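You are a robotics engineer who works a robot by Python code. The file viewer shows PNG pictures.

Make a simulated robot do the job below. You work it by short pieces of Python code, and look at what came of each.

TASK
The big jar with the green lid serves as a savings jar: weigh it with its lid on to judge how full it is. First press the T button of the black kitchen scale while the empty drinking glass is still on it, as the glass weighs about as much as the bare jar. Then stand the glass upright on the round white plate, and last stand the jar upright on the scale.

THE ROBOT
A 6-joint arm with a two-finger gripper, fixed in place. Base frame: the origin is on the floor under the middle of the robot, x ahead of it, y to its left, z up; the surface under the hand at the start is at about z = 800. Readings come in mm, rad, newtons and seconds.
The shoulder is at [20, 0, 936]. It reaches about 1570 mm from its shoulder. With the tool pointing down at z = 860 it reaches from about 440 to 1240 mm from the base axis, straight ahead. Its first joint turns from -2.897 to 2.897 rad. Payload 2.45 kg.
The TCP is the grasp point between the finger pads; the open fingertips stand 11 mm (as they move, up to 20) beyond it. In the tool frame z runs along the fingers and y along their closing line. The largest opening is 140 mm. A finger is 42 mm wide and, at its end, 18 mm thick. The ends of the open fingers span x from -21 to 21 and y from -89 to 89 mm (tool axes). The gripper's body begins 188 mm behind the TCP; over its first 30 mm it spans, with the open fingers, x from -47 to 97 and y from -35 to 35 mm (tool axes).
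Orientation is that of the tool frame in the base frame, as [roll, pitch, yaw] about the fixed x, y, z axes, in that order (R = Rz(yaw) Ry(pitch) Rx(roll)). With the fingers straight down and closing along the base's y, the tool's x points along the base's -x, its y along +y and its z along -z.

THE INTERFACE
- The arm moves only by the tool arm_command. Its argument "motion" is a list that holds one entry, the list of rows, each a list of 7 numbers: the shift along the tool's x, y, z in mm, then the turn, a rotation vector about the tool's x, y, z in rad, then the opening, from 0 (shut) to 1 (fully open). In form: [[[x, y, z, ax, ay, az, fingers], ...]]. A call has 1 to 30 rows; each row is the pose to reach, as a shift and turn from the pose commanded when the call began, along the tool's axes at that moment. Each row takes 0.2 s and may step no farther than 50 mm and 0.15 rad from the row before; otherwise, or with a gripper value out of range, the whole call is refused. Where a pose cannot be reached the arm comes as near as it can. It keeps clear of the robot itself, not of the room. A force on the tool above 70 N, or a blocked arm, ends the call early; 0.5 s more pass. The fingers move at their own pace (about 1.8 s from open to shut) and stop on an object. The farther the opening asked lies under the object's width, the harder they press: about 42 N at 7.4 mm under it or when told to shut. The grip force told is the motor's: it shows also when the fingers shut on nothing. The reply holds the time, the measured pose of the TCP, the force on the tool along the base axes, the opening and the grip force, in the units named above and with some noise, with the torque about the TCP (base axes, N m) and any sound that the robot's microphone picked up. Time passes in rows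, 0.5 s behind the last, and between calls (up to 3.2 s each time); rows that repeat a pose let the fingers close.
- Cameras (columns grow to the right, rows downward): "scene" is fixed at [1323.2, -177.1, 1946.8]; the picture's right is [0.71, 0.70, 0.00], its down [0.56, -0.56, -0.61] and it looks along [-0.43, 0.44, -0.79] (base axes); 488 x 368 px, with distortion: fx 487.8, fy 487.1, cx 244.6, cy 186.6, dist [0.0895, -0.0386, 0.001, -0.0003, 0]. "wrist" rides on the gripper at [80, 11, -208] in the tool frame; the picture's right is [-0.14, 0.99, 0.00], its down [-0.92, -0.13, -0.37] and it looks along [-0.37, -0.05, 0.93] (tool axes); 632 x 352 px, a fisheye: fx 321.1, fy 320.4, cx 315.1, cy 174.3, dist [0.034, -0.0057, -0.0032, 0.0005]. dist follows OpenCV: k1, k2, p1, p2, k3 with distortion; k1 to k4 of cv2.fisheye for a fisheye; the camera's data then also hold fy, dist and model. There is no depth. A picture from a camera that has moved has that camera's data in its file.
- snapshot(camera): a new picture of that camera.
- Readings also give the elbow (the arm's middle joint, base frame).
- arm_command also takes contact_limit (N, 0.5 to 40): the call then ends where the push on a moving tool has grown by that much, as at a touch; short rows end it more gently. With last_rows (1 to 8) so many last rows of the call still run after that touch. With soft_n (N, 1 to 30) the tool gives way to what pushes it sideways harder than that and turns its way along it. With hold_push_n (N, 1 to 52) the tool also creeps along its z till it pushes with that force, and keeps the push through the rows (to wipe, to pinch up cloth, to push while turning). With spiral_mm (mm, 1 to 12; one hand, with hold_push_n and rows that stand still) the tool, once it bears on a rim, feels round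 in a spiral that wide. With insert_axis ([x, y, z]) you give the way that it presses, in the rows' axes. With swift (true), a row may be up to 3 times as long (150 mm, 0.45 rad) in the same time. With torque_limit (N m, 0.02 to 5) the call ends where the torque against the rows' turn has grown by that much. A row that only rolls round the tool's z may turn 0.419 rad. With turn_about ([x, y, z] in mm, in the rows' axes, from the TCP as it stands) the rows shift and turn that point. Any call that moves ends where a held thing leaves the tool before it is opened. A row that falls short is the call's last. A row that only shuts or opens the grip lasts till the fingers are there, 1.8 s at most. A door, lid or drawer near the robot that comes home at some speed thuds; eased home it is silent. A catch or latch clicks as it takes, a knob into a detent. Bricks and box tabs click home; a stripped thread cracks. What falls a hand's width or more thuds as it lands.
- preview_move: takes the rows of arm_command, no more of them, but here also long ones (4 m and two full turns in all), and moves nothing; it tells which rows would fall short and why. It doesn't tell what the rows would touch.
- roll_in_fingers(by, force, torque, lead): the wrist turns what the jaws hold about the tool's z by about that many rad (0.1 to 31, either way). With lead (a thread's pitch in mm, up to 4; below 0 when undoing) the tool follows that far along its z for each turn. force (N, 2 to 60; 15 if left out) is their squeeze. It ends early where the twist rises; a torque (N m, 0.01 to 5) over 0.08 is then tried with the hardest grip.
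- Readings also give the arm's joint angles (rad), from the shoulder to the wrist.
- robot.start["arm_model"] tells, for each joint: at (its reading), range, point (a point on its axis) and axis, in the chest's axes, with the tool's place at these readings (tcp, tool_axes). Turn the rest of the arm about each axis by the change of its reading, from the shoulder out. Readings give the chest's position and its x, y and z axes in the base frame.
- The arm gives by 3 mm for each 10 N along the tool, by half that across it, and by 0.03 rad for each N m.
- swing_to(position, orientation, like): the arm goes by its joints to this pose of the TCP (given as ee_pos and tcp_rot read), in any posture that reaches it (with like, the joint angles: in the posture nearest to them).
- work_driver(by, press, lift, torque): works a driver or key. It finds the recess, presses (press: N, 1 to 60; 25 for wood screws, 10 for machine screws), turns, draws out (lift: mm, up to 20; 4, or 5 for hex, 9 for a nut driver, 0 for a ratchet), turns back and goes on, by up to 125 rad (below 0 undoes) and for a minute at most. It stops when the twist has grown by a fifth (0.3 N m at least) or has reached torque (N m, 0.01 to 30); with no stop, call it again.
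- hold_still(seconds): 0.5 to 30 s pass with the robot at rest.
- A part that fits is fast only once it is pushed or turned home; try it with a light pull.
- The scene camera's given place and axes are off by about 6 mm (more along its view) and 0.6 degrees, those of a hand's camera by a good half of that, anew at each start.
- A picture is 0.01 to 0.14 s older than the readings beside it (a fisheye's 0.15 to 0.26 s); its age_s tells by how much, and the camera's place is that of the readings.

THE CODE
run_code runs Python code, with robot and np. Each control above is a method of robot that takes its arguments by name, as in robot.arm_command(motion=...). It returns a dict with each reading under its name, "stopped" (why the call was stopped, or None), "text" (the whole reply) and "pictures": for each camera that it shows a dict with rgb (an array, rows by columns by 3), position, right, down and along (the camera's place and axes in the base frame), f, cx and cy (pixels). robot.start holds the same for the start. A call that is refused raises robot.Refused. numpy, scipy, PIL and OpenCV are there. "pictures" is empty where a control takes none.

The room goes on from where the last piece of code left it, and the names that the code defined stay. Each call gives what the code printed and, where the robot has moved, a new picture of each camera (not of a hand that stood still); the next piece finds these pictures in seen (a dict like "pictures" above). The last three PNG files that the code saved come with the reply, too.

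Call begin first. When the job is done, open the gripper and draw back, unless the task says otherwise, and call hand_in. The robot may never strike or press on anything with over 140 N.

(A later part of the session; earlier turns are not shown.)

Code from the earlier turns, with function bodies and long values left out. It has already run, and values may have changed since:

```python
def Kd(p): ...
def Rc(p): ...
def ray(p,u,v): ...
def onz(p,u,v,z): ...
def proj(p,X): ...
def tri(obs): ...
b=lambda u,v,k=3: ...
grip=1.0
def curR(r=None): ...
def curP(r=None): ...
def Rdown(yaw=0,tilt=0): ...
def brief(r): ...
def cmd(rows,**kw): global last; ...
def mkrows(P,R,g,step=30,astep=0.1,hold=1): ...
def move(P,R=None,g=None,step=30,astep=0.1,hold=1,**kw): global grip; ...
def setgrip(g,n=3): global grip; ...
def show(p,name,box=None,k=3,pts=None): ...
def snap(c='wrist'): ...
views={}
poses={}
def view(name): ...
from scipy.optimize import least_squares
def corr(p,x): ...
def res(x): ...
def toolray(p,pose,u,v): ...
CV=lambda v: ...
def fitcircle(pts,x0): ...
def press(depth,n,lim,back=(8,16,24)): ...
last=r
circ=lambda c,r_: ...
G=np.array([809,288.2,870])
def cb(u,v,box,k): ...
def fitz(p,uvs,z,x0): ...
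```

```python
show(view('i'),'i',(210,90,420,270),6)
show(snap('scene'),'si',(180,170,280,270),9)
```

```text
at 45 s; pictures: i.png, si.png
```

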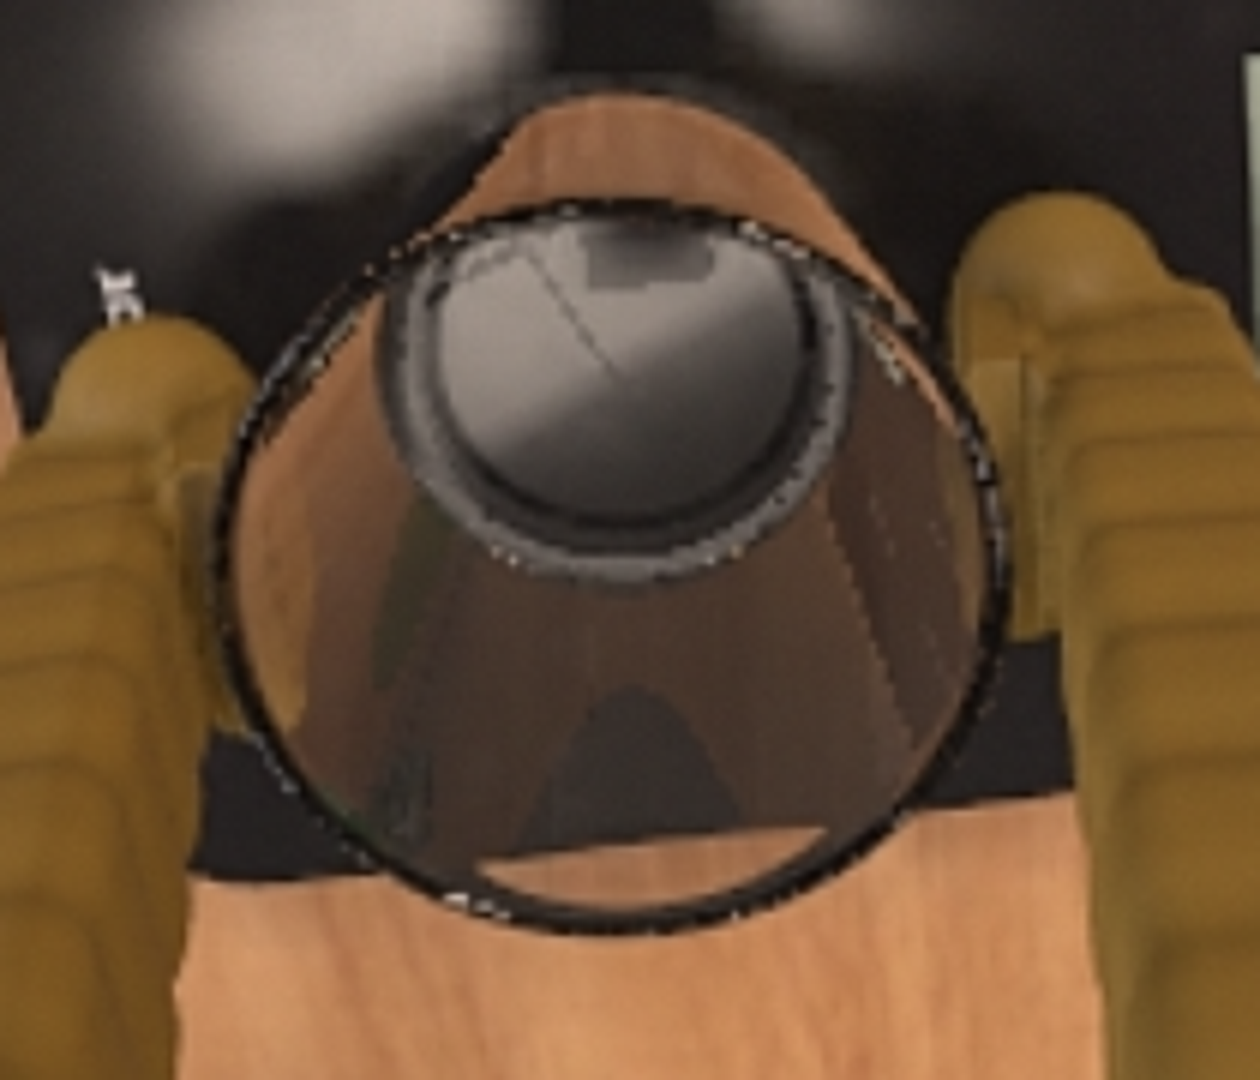

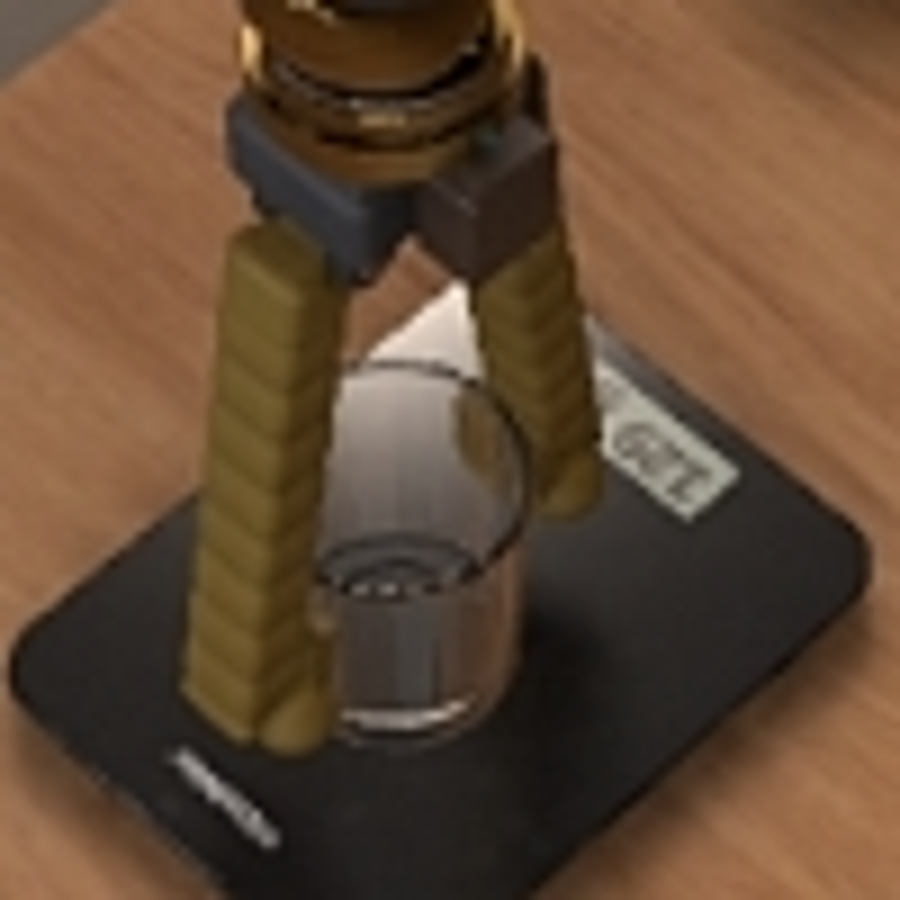

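```python
Pg=curP(); Rg=curR()
move(Pg+[0,0,15],Rg,step=4,hold=4)
show(view('j'),'j',(210,60,470,270),4)
move(Pg+[0,0,70],Rg,step=10,hold=4)
show(view('k'),'k',(210,60,470,270),4)
```

```text
t 47.5 pos [811.8, 287.6, 883.3] rot [-3.139, -0.006, -3.136] F [-0.4, 1.0, -2.9] T [0.0, 0.02, 0.01] w 83.5 gf 15.5 stop None
  >> mean force: [0.06, 0.11, -2.51]
t 50.2 pos [811.4, 290.4, 941.4] rot [-3.139, -0.004, -3.136] F [0.5, -0.9, -2.3] T [0.01, 0.0, 0.0] w 83.5 gf 15.3 stop None
  >> mean force: [0.39, 0.24, -2.52]
at 50 s; pictures: scene, wrist, j.png, k.png
```

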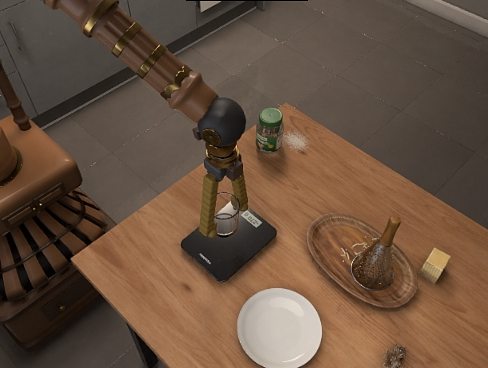

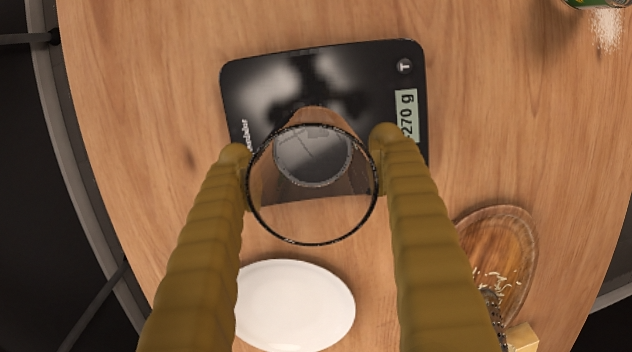

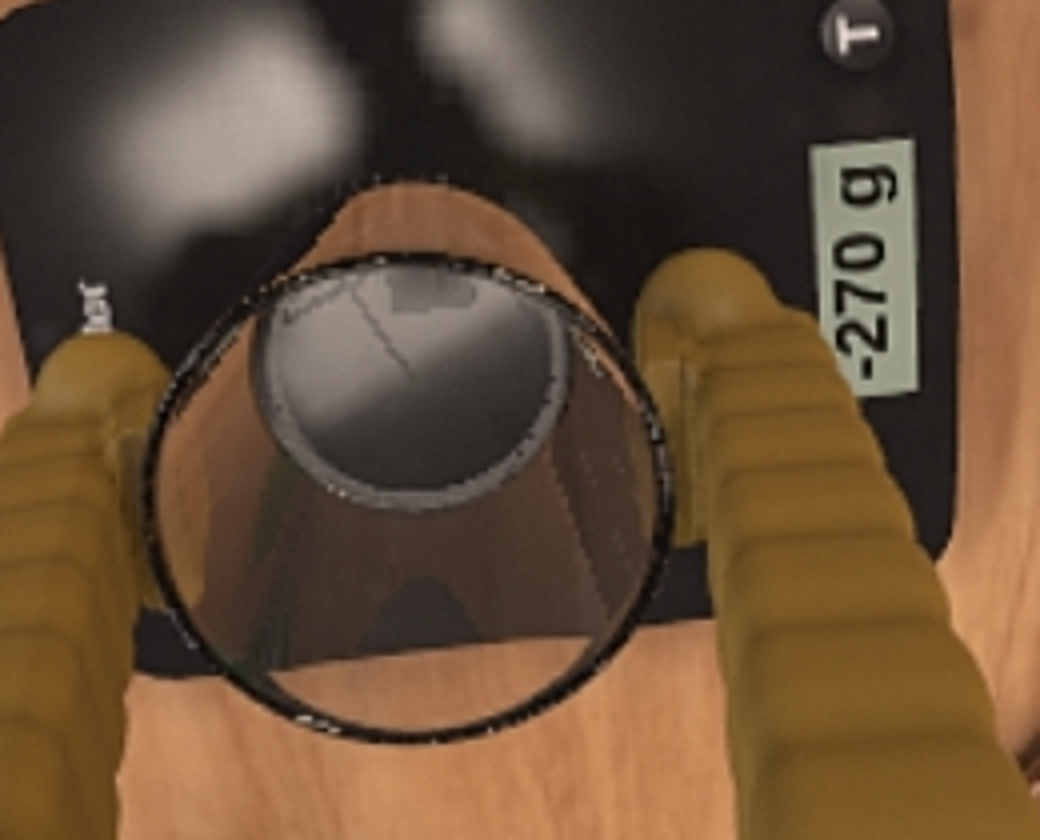

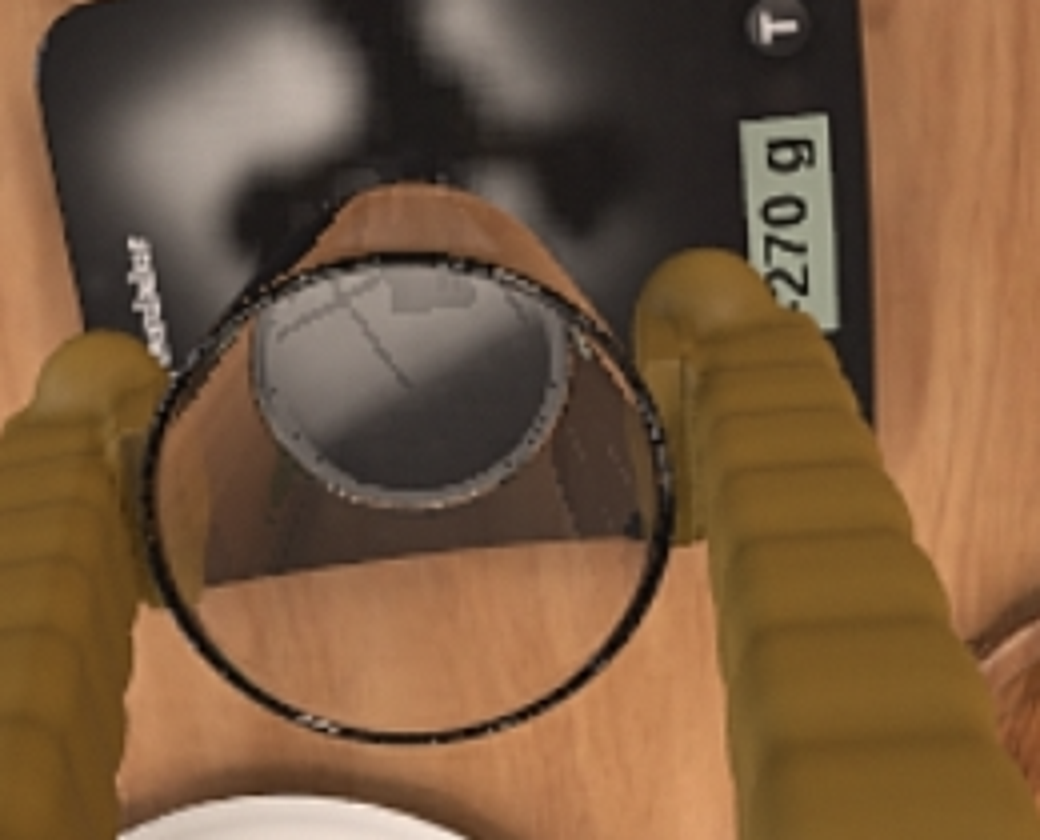

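```python
move([1067,215,935],Rg,step=18,hold=4)
view('l'); show(views['l'],'l',(160,20,470,290),4,pts=proj(CV('l'),np.r_[circ([1066.9,215.2,817.5],99.3),[[1066.9,215.2,803]]]))
```

```text
t 54.7 pos [1065.2, 216.3, 935.4] rot [-3.139, 0.004, -3.136] F [-0.8, -0.6, -2.4] T [-0.01, -0.01, 0.01] w 83.5 gf 15.3 stop None
  >> mean force: [-0.14, 0.02, -2.61]
at 55 s; pictures: scene, wrist, l.png
```

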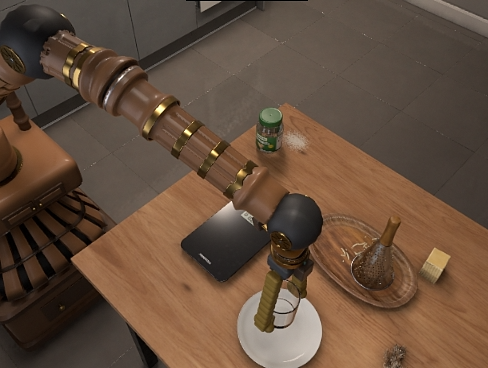

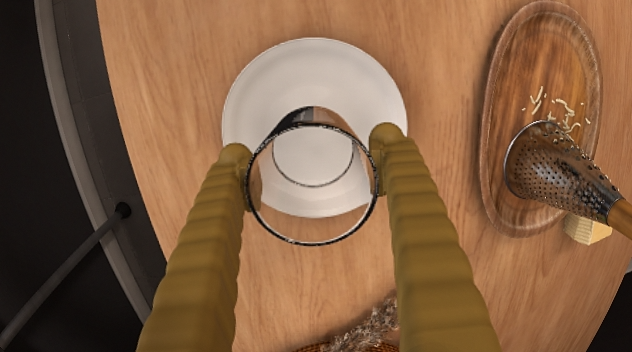

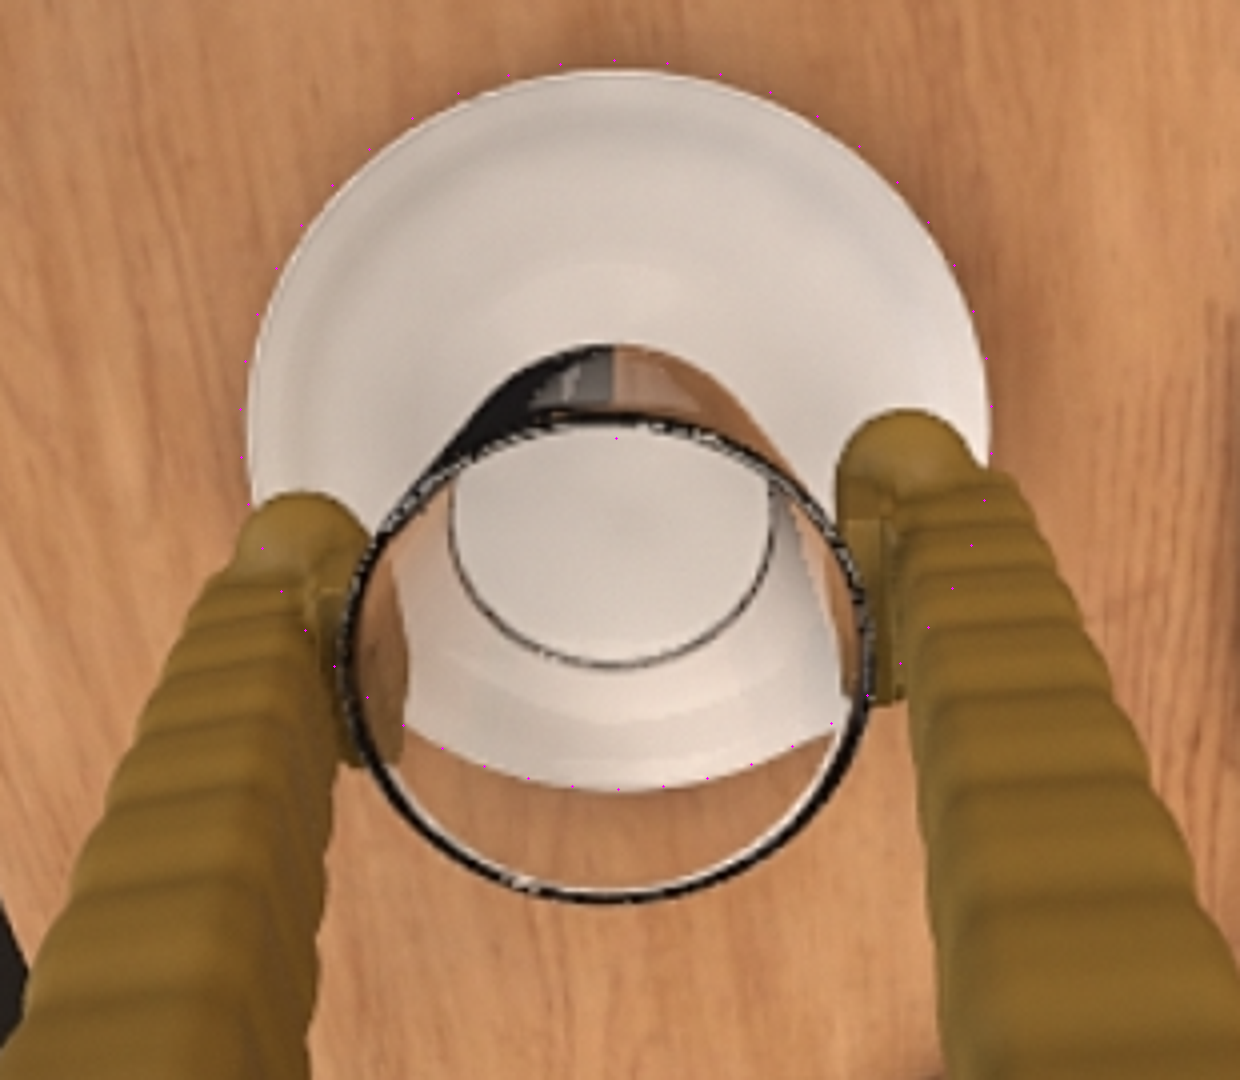

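```python
move([1068,215.5,880],Rg,step=10,hold=2,contact_limit=3)
def lower(depth,n,lim):
    dn=curR().T@np.array([0,0,-1.])
    return cmd([[*(dn*depth*(i+1)/n),0,0,0,grip] for i in range(n)],contact_limit=lim)
if last['stopped'] is None:
    lower(33,30,3)
r=robot.hold_still(seconds=0.8); last=r; brief(r)
```

```text
t 57.6 pos [1068.0, 214.1, 880.4] rot [-3.14, -0.009, -3.135] F [-0.3, 0.0, -3.1] T [-0.01, 0.01, -0.04] w 83.5 gf 15.7 stop None
  >> mean force: [-0.01, -0.3, -2.57]
t 62.8 pos [1067.0, 215.4, 858.4] rot [-3.14, -0.009, -3.137] F [0.7, -1.1, -2.0] T [0.0, -0.07, -0.02] w 83.5 gf 15.6 stop stopped in row 23: the force on the tool changed by as much as was asked; the commanded pose now lies on the row's line, as far along as the tool got
  >> stopped in row 23: the force on the tool changed by as much as was asked; the commanded pose now lies on the row's line, as far along as the tool got
t 63.6 pos [1068.4, 211.6, 858.2] rot [-3.14, -0.009, -3.135] F [0.4, -0.2, -1.7] T [0.01, -0.06, 0.0] w 83.5 gf 15.5 stop None
  >> mean force: [-0.05, 0.24, -2.14]
at 64 s; pictures: scene, wrist
```

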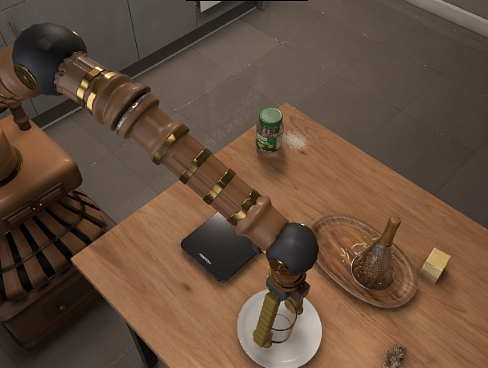

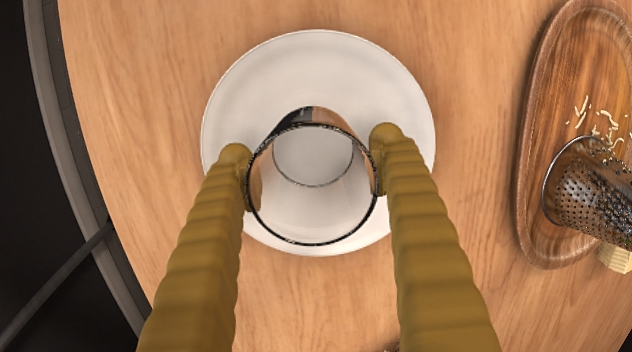

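```python
cmd([[0,0,0.5,0,0,0,grip],[0,0,1.0,0,0,0,grip]]+[[0,0,1.0,0,0,0,grip]]*4)
```

```text
t 64.9 pos [1068.1, 213.1, 858.0] rot [-3.14, -0.008, -3.135] F [-1.0, -0.2, 1.2] T [-0.04, -0.11, -0.01] w 83.5 gf 15.8 stop None
  >> mean force: [-0.78, -0.37, 0.89]
at 65 s; pictures: scene, wrist
```

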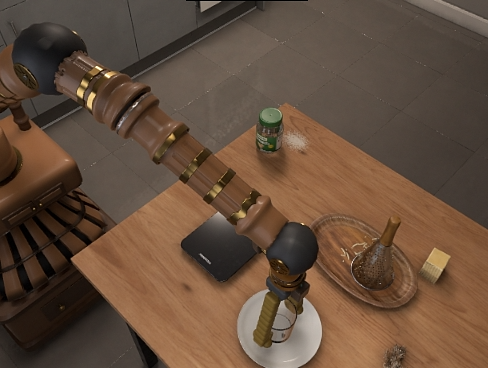

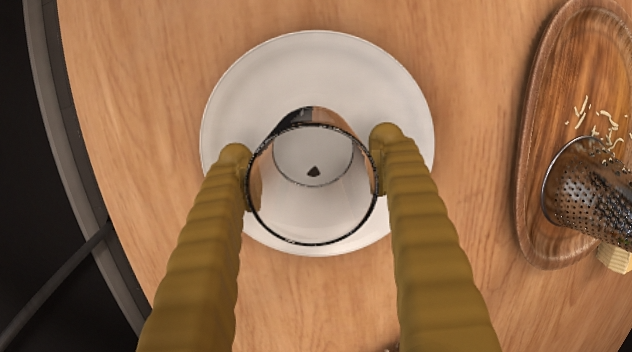

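```python
setgrip(0.68,3); setgrip(0.9,3)
P=curP(); move([P[0],P[1],1000],Rg,step=20,hold=2)
view('m'); show(views['m'],'m',(200,20,440,240),5)
show(snap('scene'),'sm',(220,250,340,368),8)
```

```text
t 66.1 pos [1067.8, 214.3, 856.9] rot [-3.14, -0.008, -3.135] F [-0.2, 0.5, 0.0] T [0.0, -0.02, 0.01] w 94.6 gf 0.1 stop None
  >> mean force: [-0.55, 0.15, 0.35]
t 67.7 pos [1068.1, 214.4, 856.8] rot [-3.14, -0.008, -3.135] F [0.2, -0.3, -0.7] T [0.01, 0.0, -0.02] w 125.8 gf 0.0 stop None
  >> mean force: [-0.05, -0.15, -0.06]
t 70.4 pos [1068.6, 212.5, 1000.7] rot [-3.14, -0.008, -3.135] F [-0.9, -0.2, 0.9] T [0.02, 0.0, -0.01] w 125.8 gf 0.1 stop None
  >> mean force: [0.43, 0.01, 0.15]
at 70 s; pictures: scene, wrist, m.png, sm.png
```

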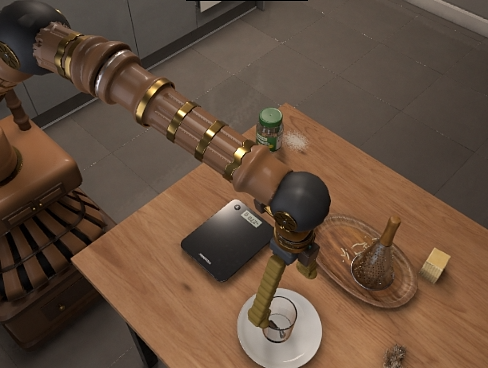

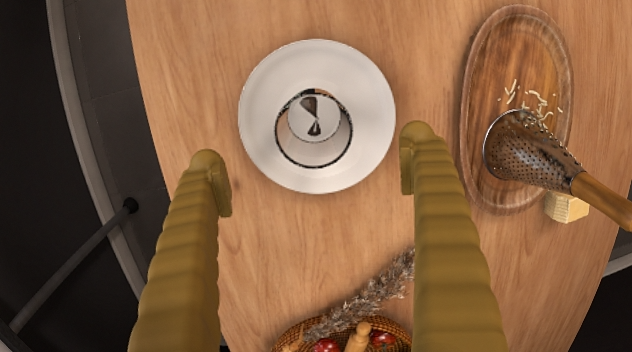

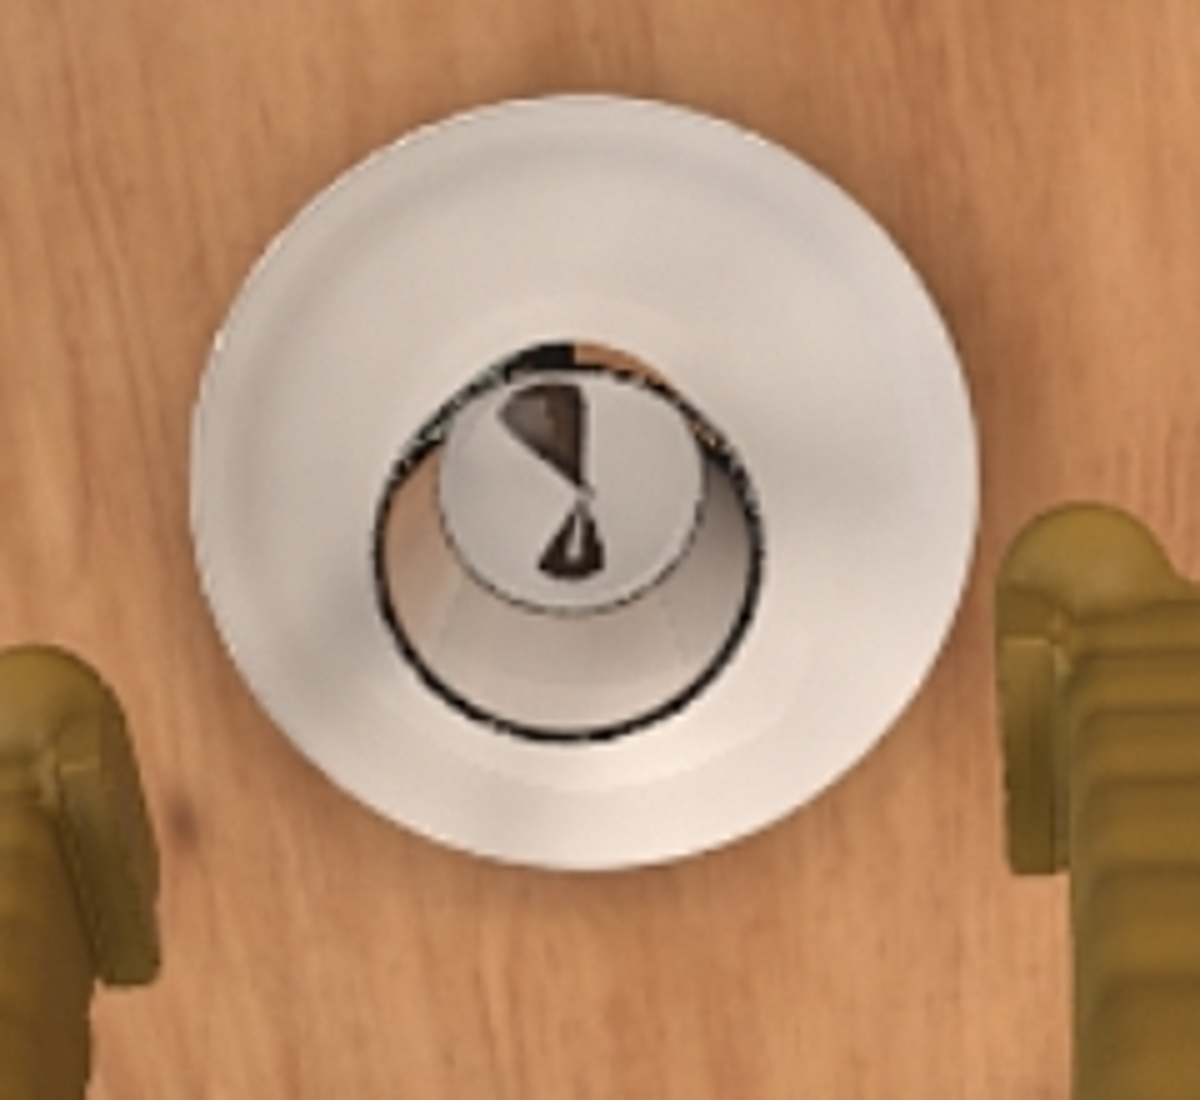

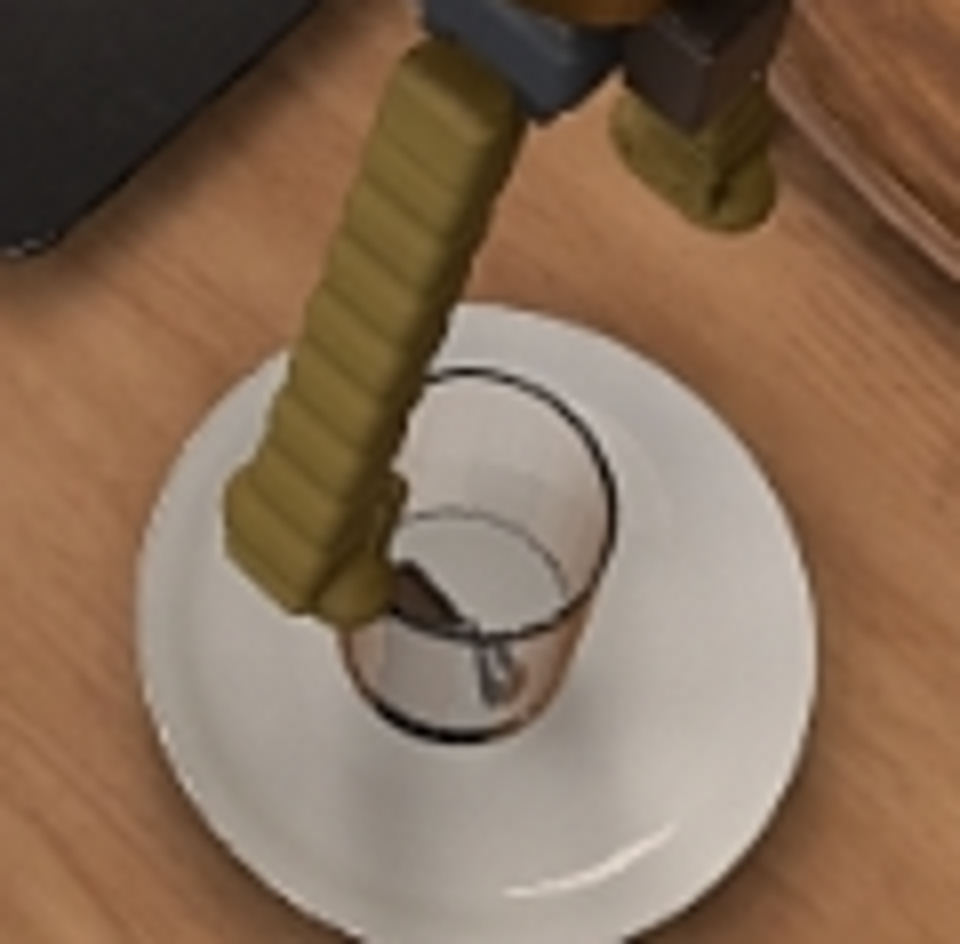

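```python
move([800,420,1060],Rdown(0),g=1.0,step=35)
move([646,647,1010],Rdown(0),step=35,hold=4)
show(view('n'),'n',(200,20,440,240),5)
move([650,560,1000],Rdown(70),step=35,hold=4)
show(view('o'),'o')
move([690,560,1000],Rdown(-70),step=35,hold=4,astep=0.13)
show(view('p'),'p')
```

```text
t 73.5 pos [800.6, 424.4, 1059.9] rot [-3.138, 0.002, 3.136] F [0.2, -0.6, -0.7] T [-0.01, -0.02, -0.01] w 140.1 gf 0.1 stop None
t 76.6 pos [646.8, 644.3, 1010.9] rot [-3.14, -0.003, 3.138] F [-0.3, 0.4, 0.0] T [-0.02, 0.03, 0.01] w 140.1 gf 0.0 stop None
  >> mean force: [0.01, 0.38, -0.02]
t 80.7 pos [649.2, 561.0, 1000.7] rot [3.14, 0.003, -1.918] F [0.8, 0.4, 0.0] T [-0.04, 0.02, -0.02] w 140.1 gf 0.0 stop None
  >> mean force: [-0.13, 0.08, 0.01]
t 86.0 pos [689.4, 559.2, 997.2] rot [-3.14, 0.001, 1.923] F [1.7, -0.9, -0.1] T [0.01, 0.0, 0.0] w 140.1 gf 0.0 stop None
  >> mean force: [-0.13, -0.23, -0.23]
at 86 s; pictures: scene, wrist, n.png, o.png, p.png
```

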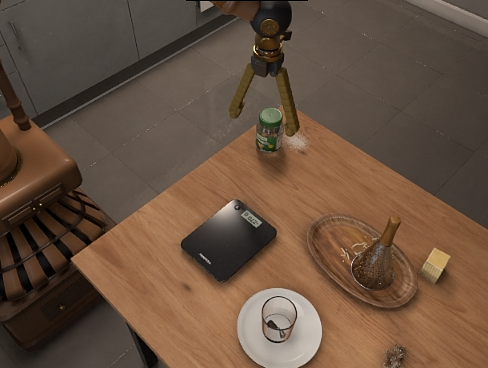

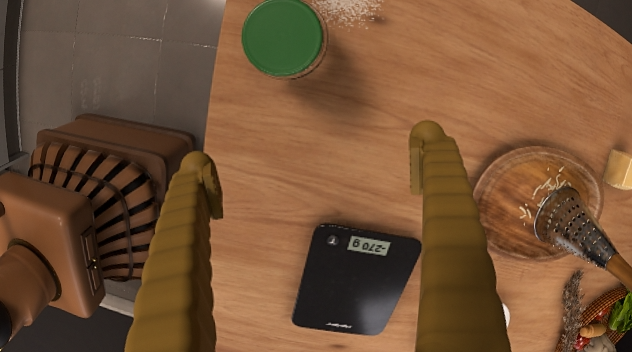

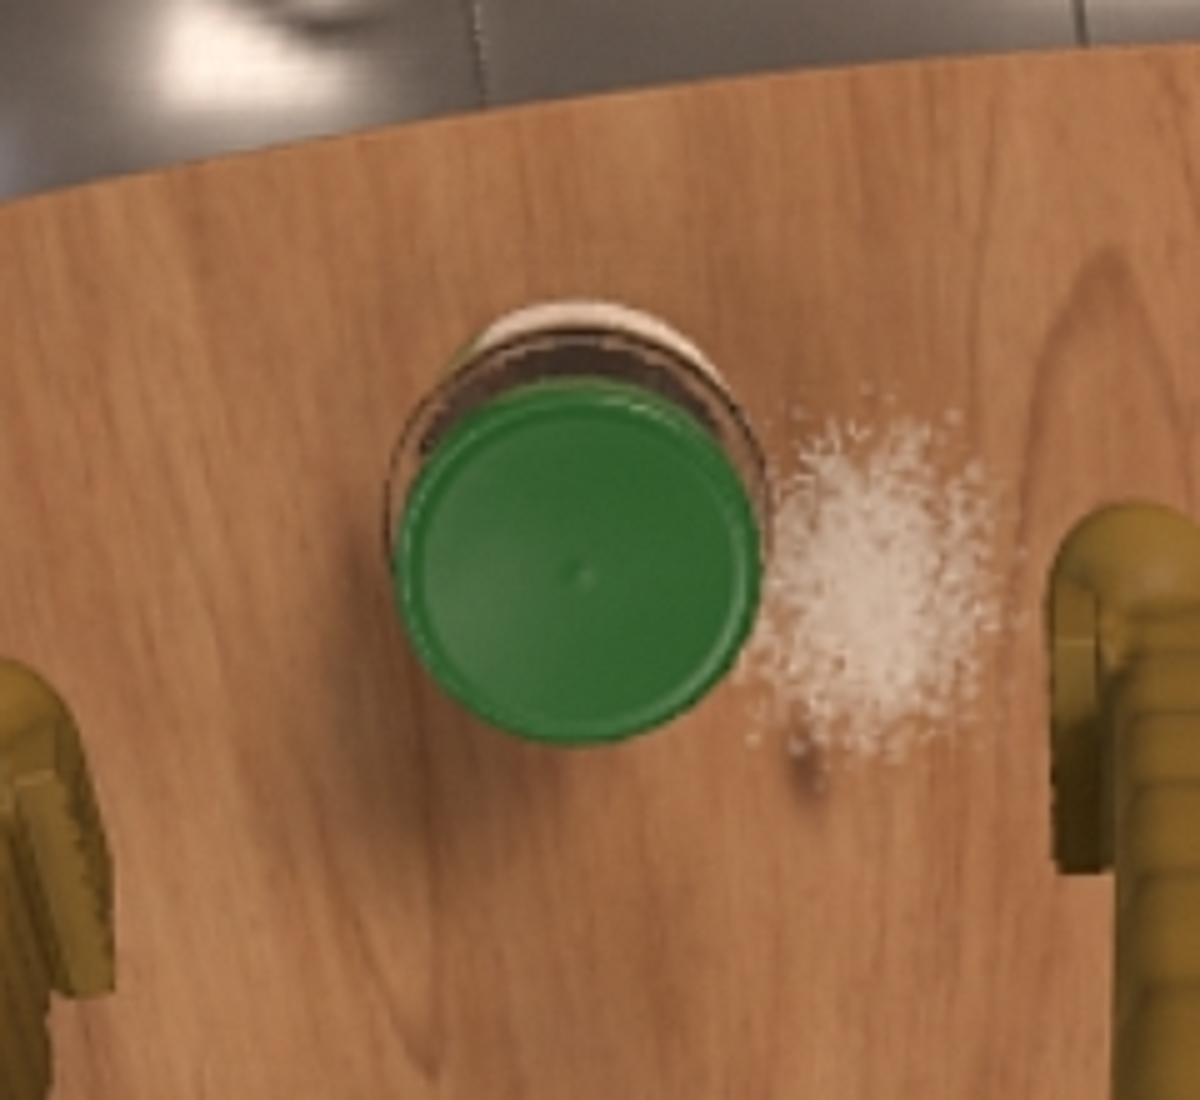

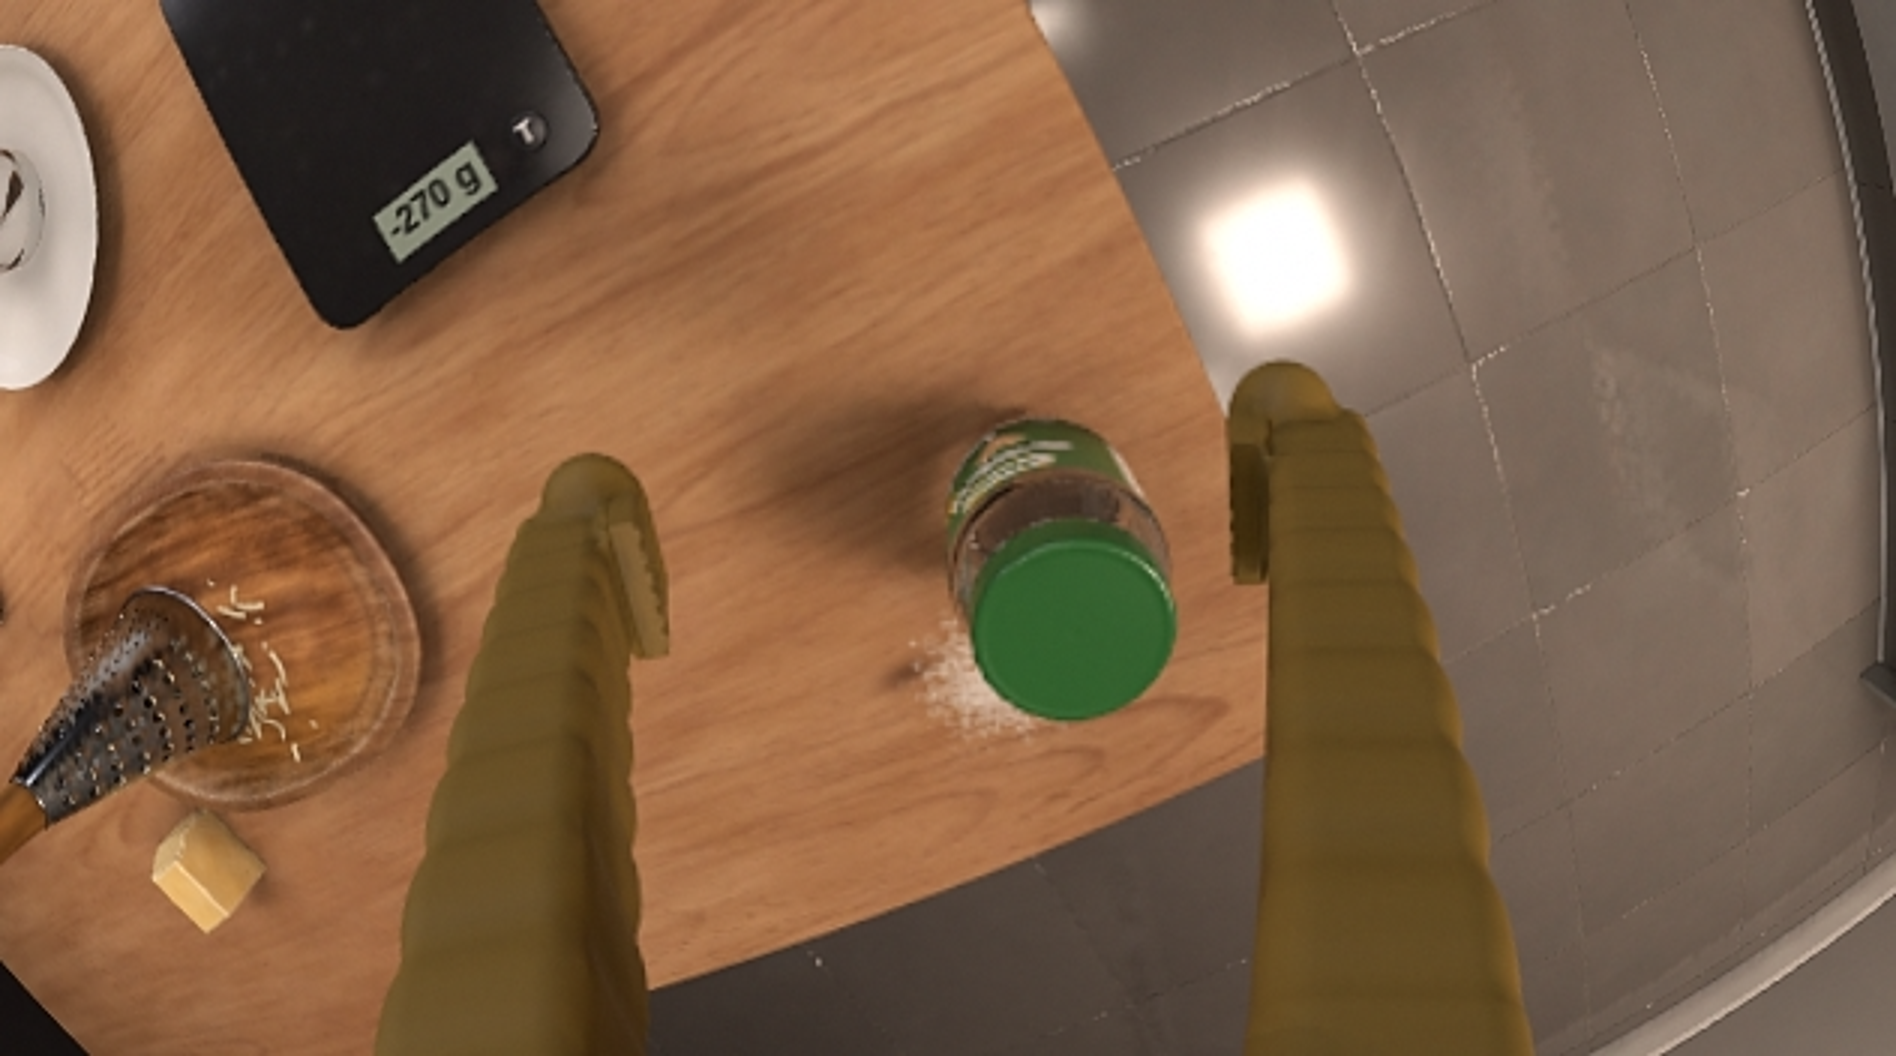

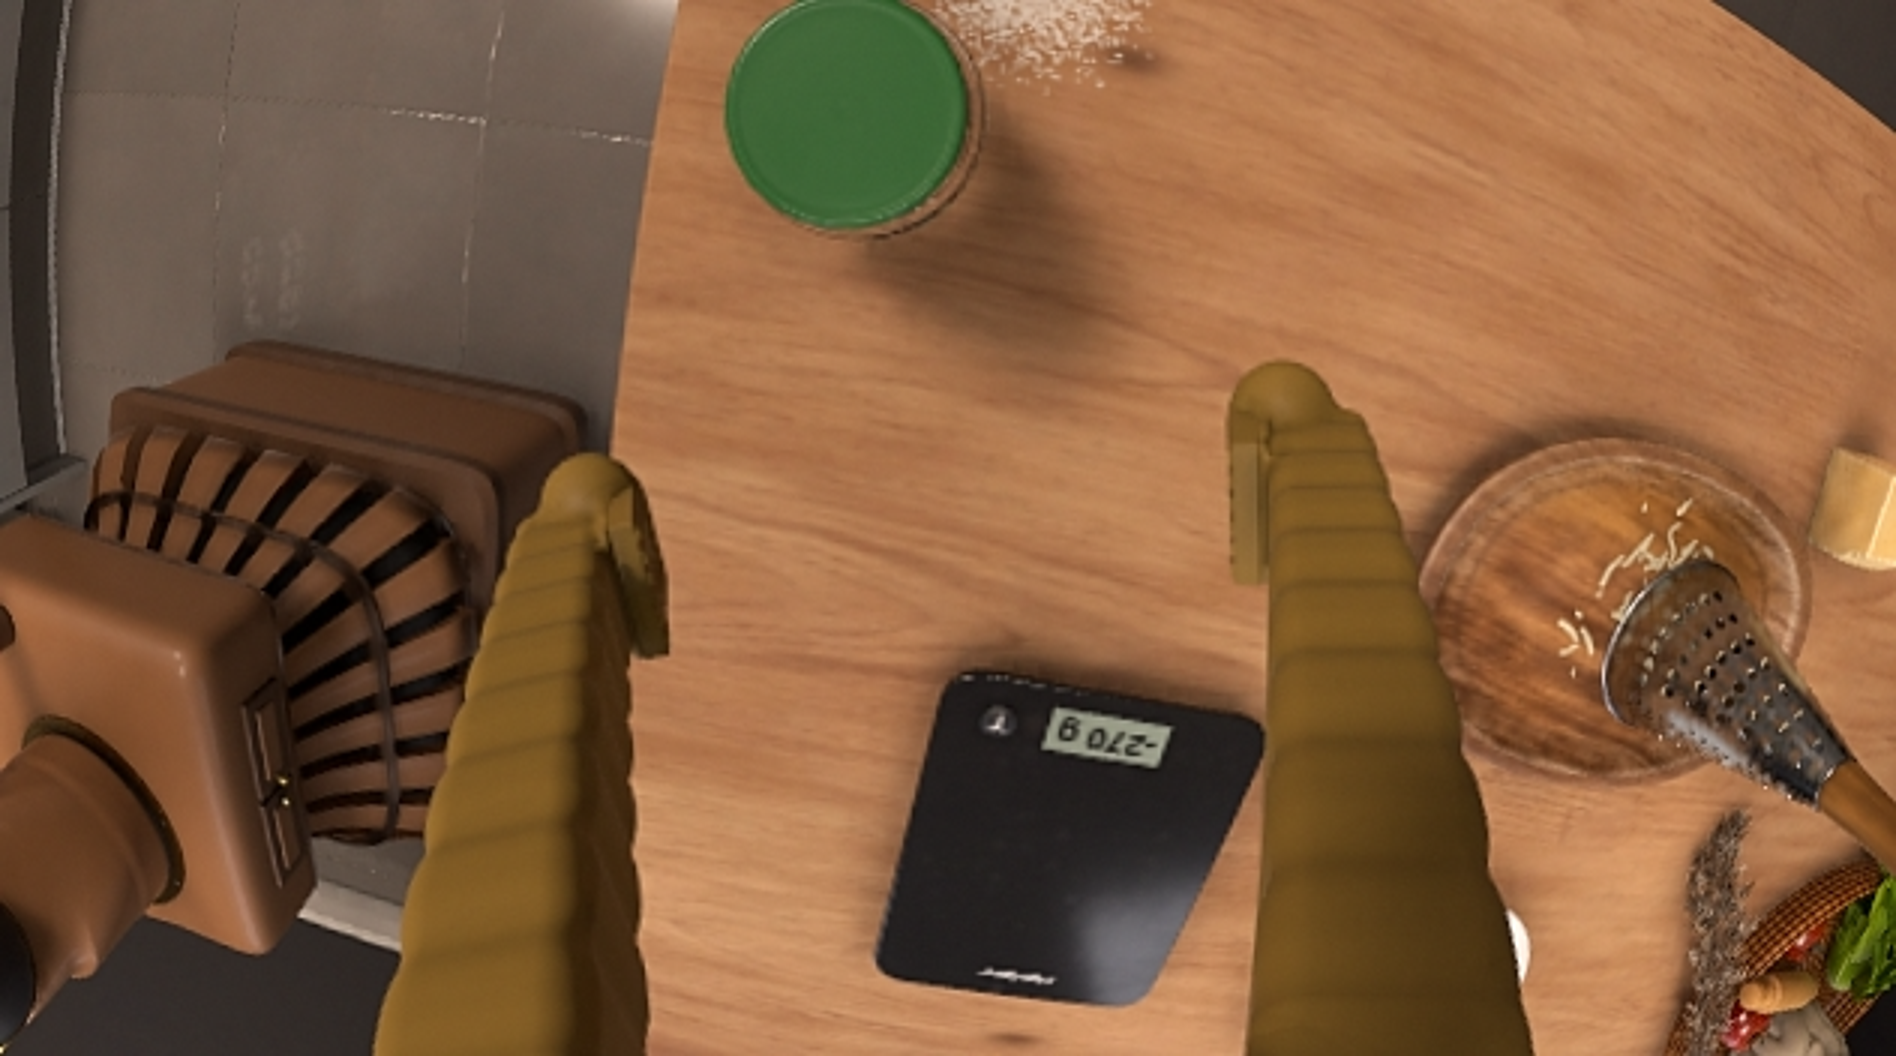

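```python
J,e=tri([(CV('n'),*cb(578,572,(200,20),5)),(CV('o'),*b(1076,631)),(CV('p'),*b(846,110)),(CV('a'),*b(1540,83)),(CV('0'),*b(1117,455))]);print(J,e)
print(fitz(CV('n'),[cb(*q,(200,20),5) for q in [(393,565),(763,565),(575,746),(578,388)]],J[2]-2,[646,647,38]))
for z in (870,880,890): print(z,fitz(CV('n'),[cb(*q,(200,20),5) for q in [(382,520),(774,520),(578,326),(440,384),(716,384)]],z,[646,647,38]))
mod=np.concatenate([circ([J[0],J[1],z],r_) for z,r_ in [(J[2],37),(J[2]-20,37),(875,44),(805,44)]])
show(views['a'],'a1',(430,0,560,80),9,pts=proj(CV('a'),mod))
show(views['o'],'o1',(295,125,415,250),8,pts=proj(CV('o'),mod))
show(views['f'],'f1',(470,0,632,80),8,pts=proj(CV('f'),mod))
```

```text
[644.1 645.6 921.4] [1.7, 1.0, 2.2, 2.3, 0.5]
[644.  643.9  35.3]
870 [645.3 643.9  43.2]
880 [643.1 644.2  41.9]
890 [640.9 644.5  40.7]
at 86 s; pictures: a1.png, o1.png, f1.png
```

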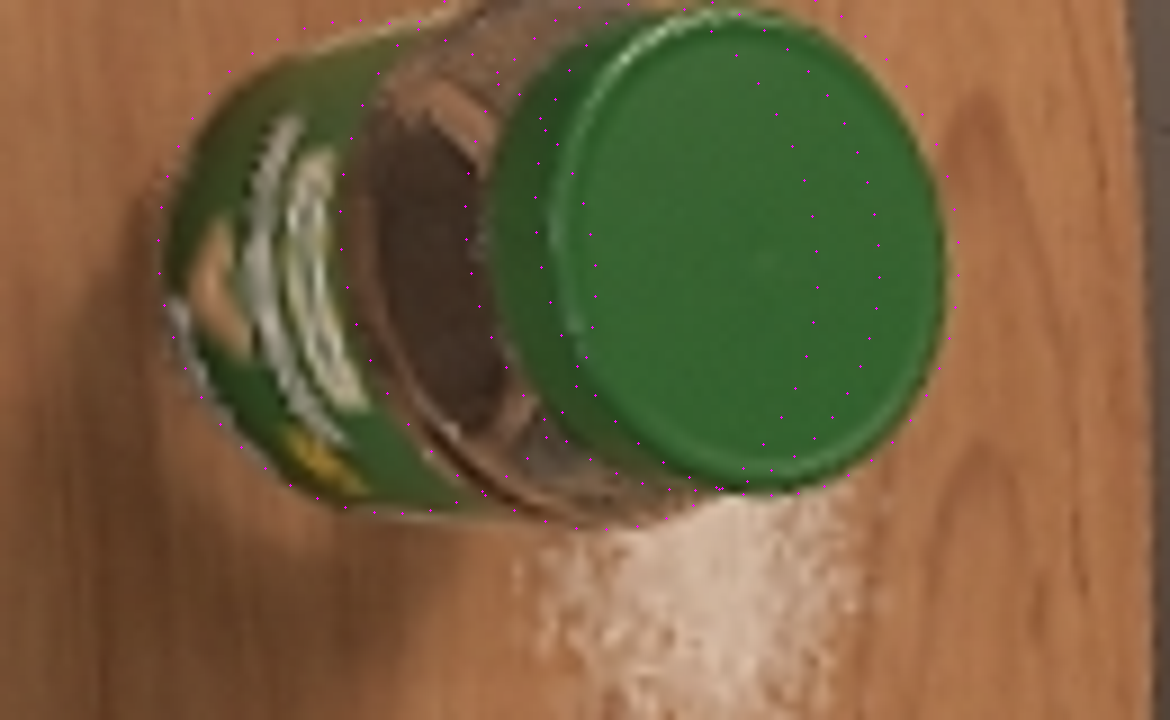

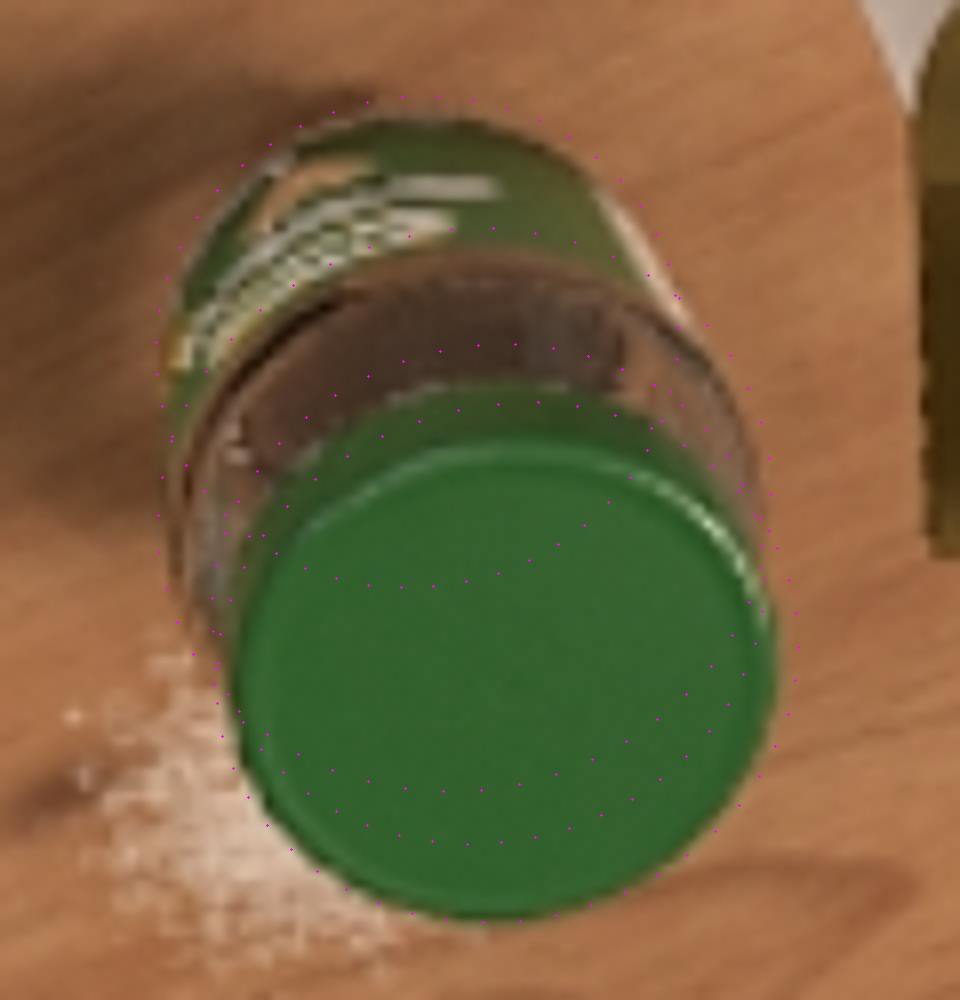

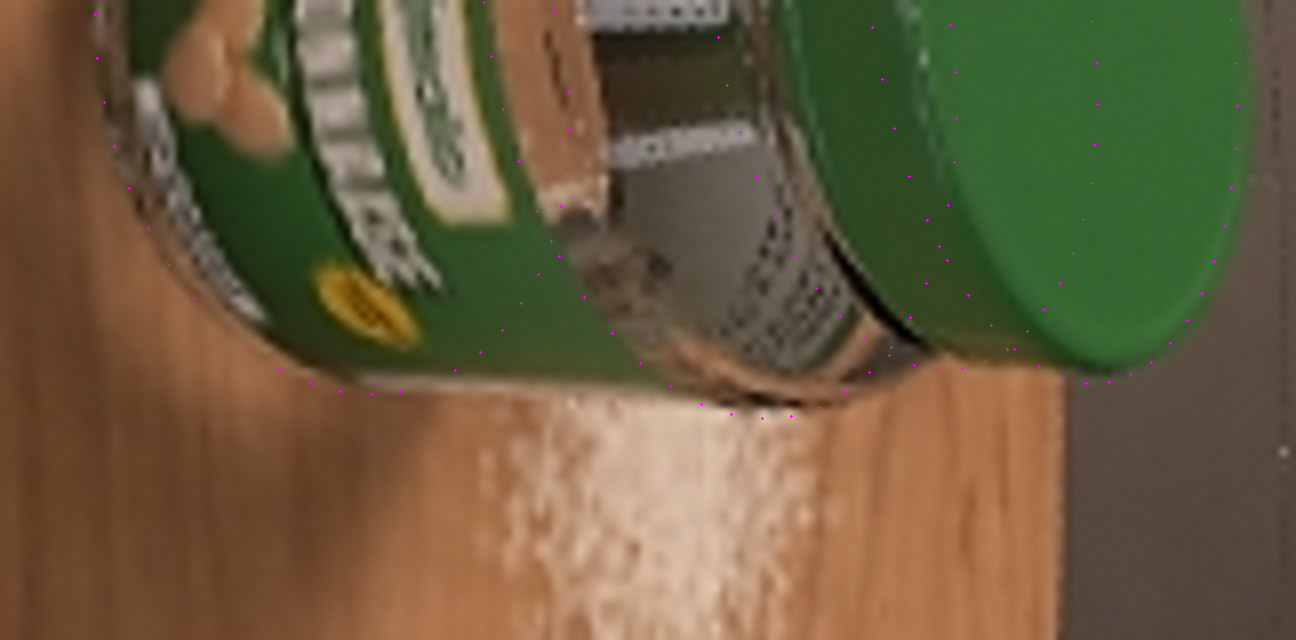

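```python
def tr(v,u_,v_): return toolray(CV(v),poses[v],u_,v_)
print('pad top corners, open')
for q in [(1050,512),(1055,772)]:
    o,r=tr('g',*cb(*q,(200,40),5)); print([(o+r*(z-o[2])/r[2]).round(1) for z in (-10,-15,-20,-25,-30)])
print('pad top corners, 83.5')
for q in [(975,360),(1005,642)]:
    o,r=tr('i',*cb(*q,(210,90),6)); print([(o+r*(z-o[2])/r[2]).round(1) for z in (-10,-15,-20,-25,-30)])
img=views['i']['rgb'].astype(float)
for vv in (200,220,240,260,280,300,320,345):
    row=img[vv]; m=(row[:,2]<0.42*row[:,1])&(row[:,1]>0.6*row[:,0])
    xs=np.where(m)[0]; L=xs[xs<315].max(); R_=xs[xs>315].min()
    out=[]
    for u_ in (L,R_):
        o,r=tr('i',u_,vv); out.append([(o+r*(x-o[0])/r[0]).round(0)[1:] for x in (-14,14)])
    print(vv,L,R_,out)
show(views['i'],'i2',(120,110,520,352),4)
```

```text
pad top corners, open
[array([ 16. ,  64.1, -10. ]), array([ 17.6,  62.7, -15. ]), array([ 19.2,  61.3, -20. ]), array([ 20.8,  60. , -25. ]), array([ 22.4,  58.6, -30. ])]
[array([-21.5,  63.5, -10. ]), array([-18.9,  62.2, -15. ]), array([-16.3,  60.8, -20. ]), array([-13.8,  59.4, -25. ]), array([-11.2,  58.1, -30. ])]
pad top corners, 83.5
[array([ 13.2,  39.9, -10. ]), array([ 14.9,  39.2, -15. ]), array([ 16.6,  38.4, -20. ]), array([ 18.2,  37.7, -25. ]), array([ 19.9,  36.9, -30. ])]
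[array([-20.8,  40.9, -10. ]), array([-18.2,  40.1, -15. ]), array([-15.7,  39.3, -20. ]), array([-13.2,  38.5, -25. ]), array([-10.6,  37.8, -30. ])]
200 244 398 [[array([-52.,  -2.]), array([-33., -64.])], [array([ 50., -32.]), array([ 38., -85.])]]
220 240 388 [[array([-49., -32.]), array([-31., -84.])], [array([ 39., -54.]), array([  31., -100.])]]
240 240 407 [[array([-44., -56.]), array([ -27., -101.])], [array([ 45., -75.]), array([  34., -115.])]]
260 238 405 [[array([-41., -75.]), array([ -25., -114.])], [array([ 40., -91.]), array([  31., -126.])]]
280 234 415 [[array([-40., -91.]), array([ -24., -126.])], [array([  40., -105.]), array([  31., -136.])]]
300 234 418 [[array([ -37., -105.]), array([ -22., -135.])], [array([  39., -117.]), array([  30., -144.])]]
320 228 428 [[array([ -37., -117.]), array([ -23., -144.])], [array([  39., -128.]), array([  31., -152.])]]
345 217 425 [[array([ -39., -130.]), array([ -24., -153.])], [array([  35., -139.]), array([  28., -159.])]]
at 86 s; pictures: i2.png
```

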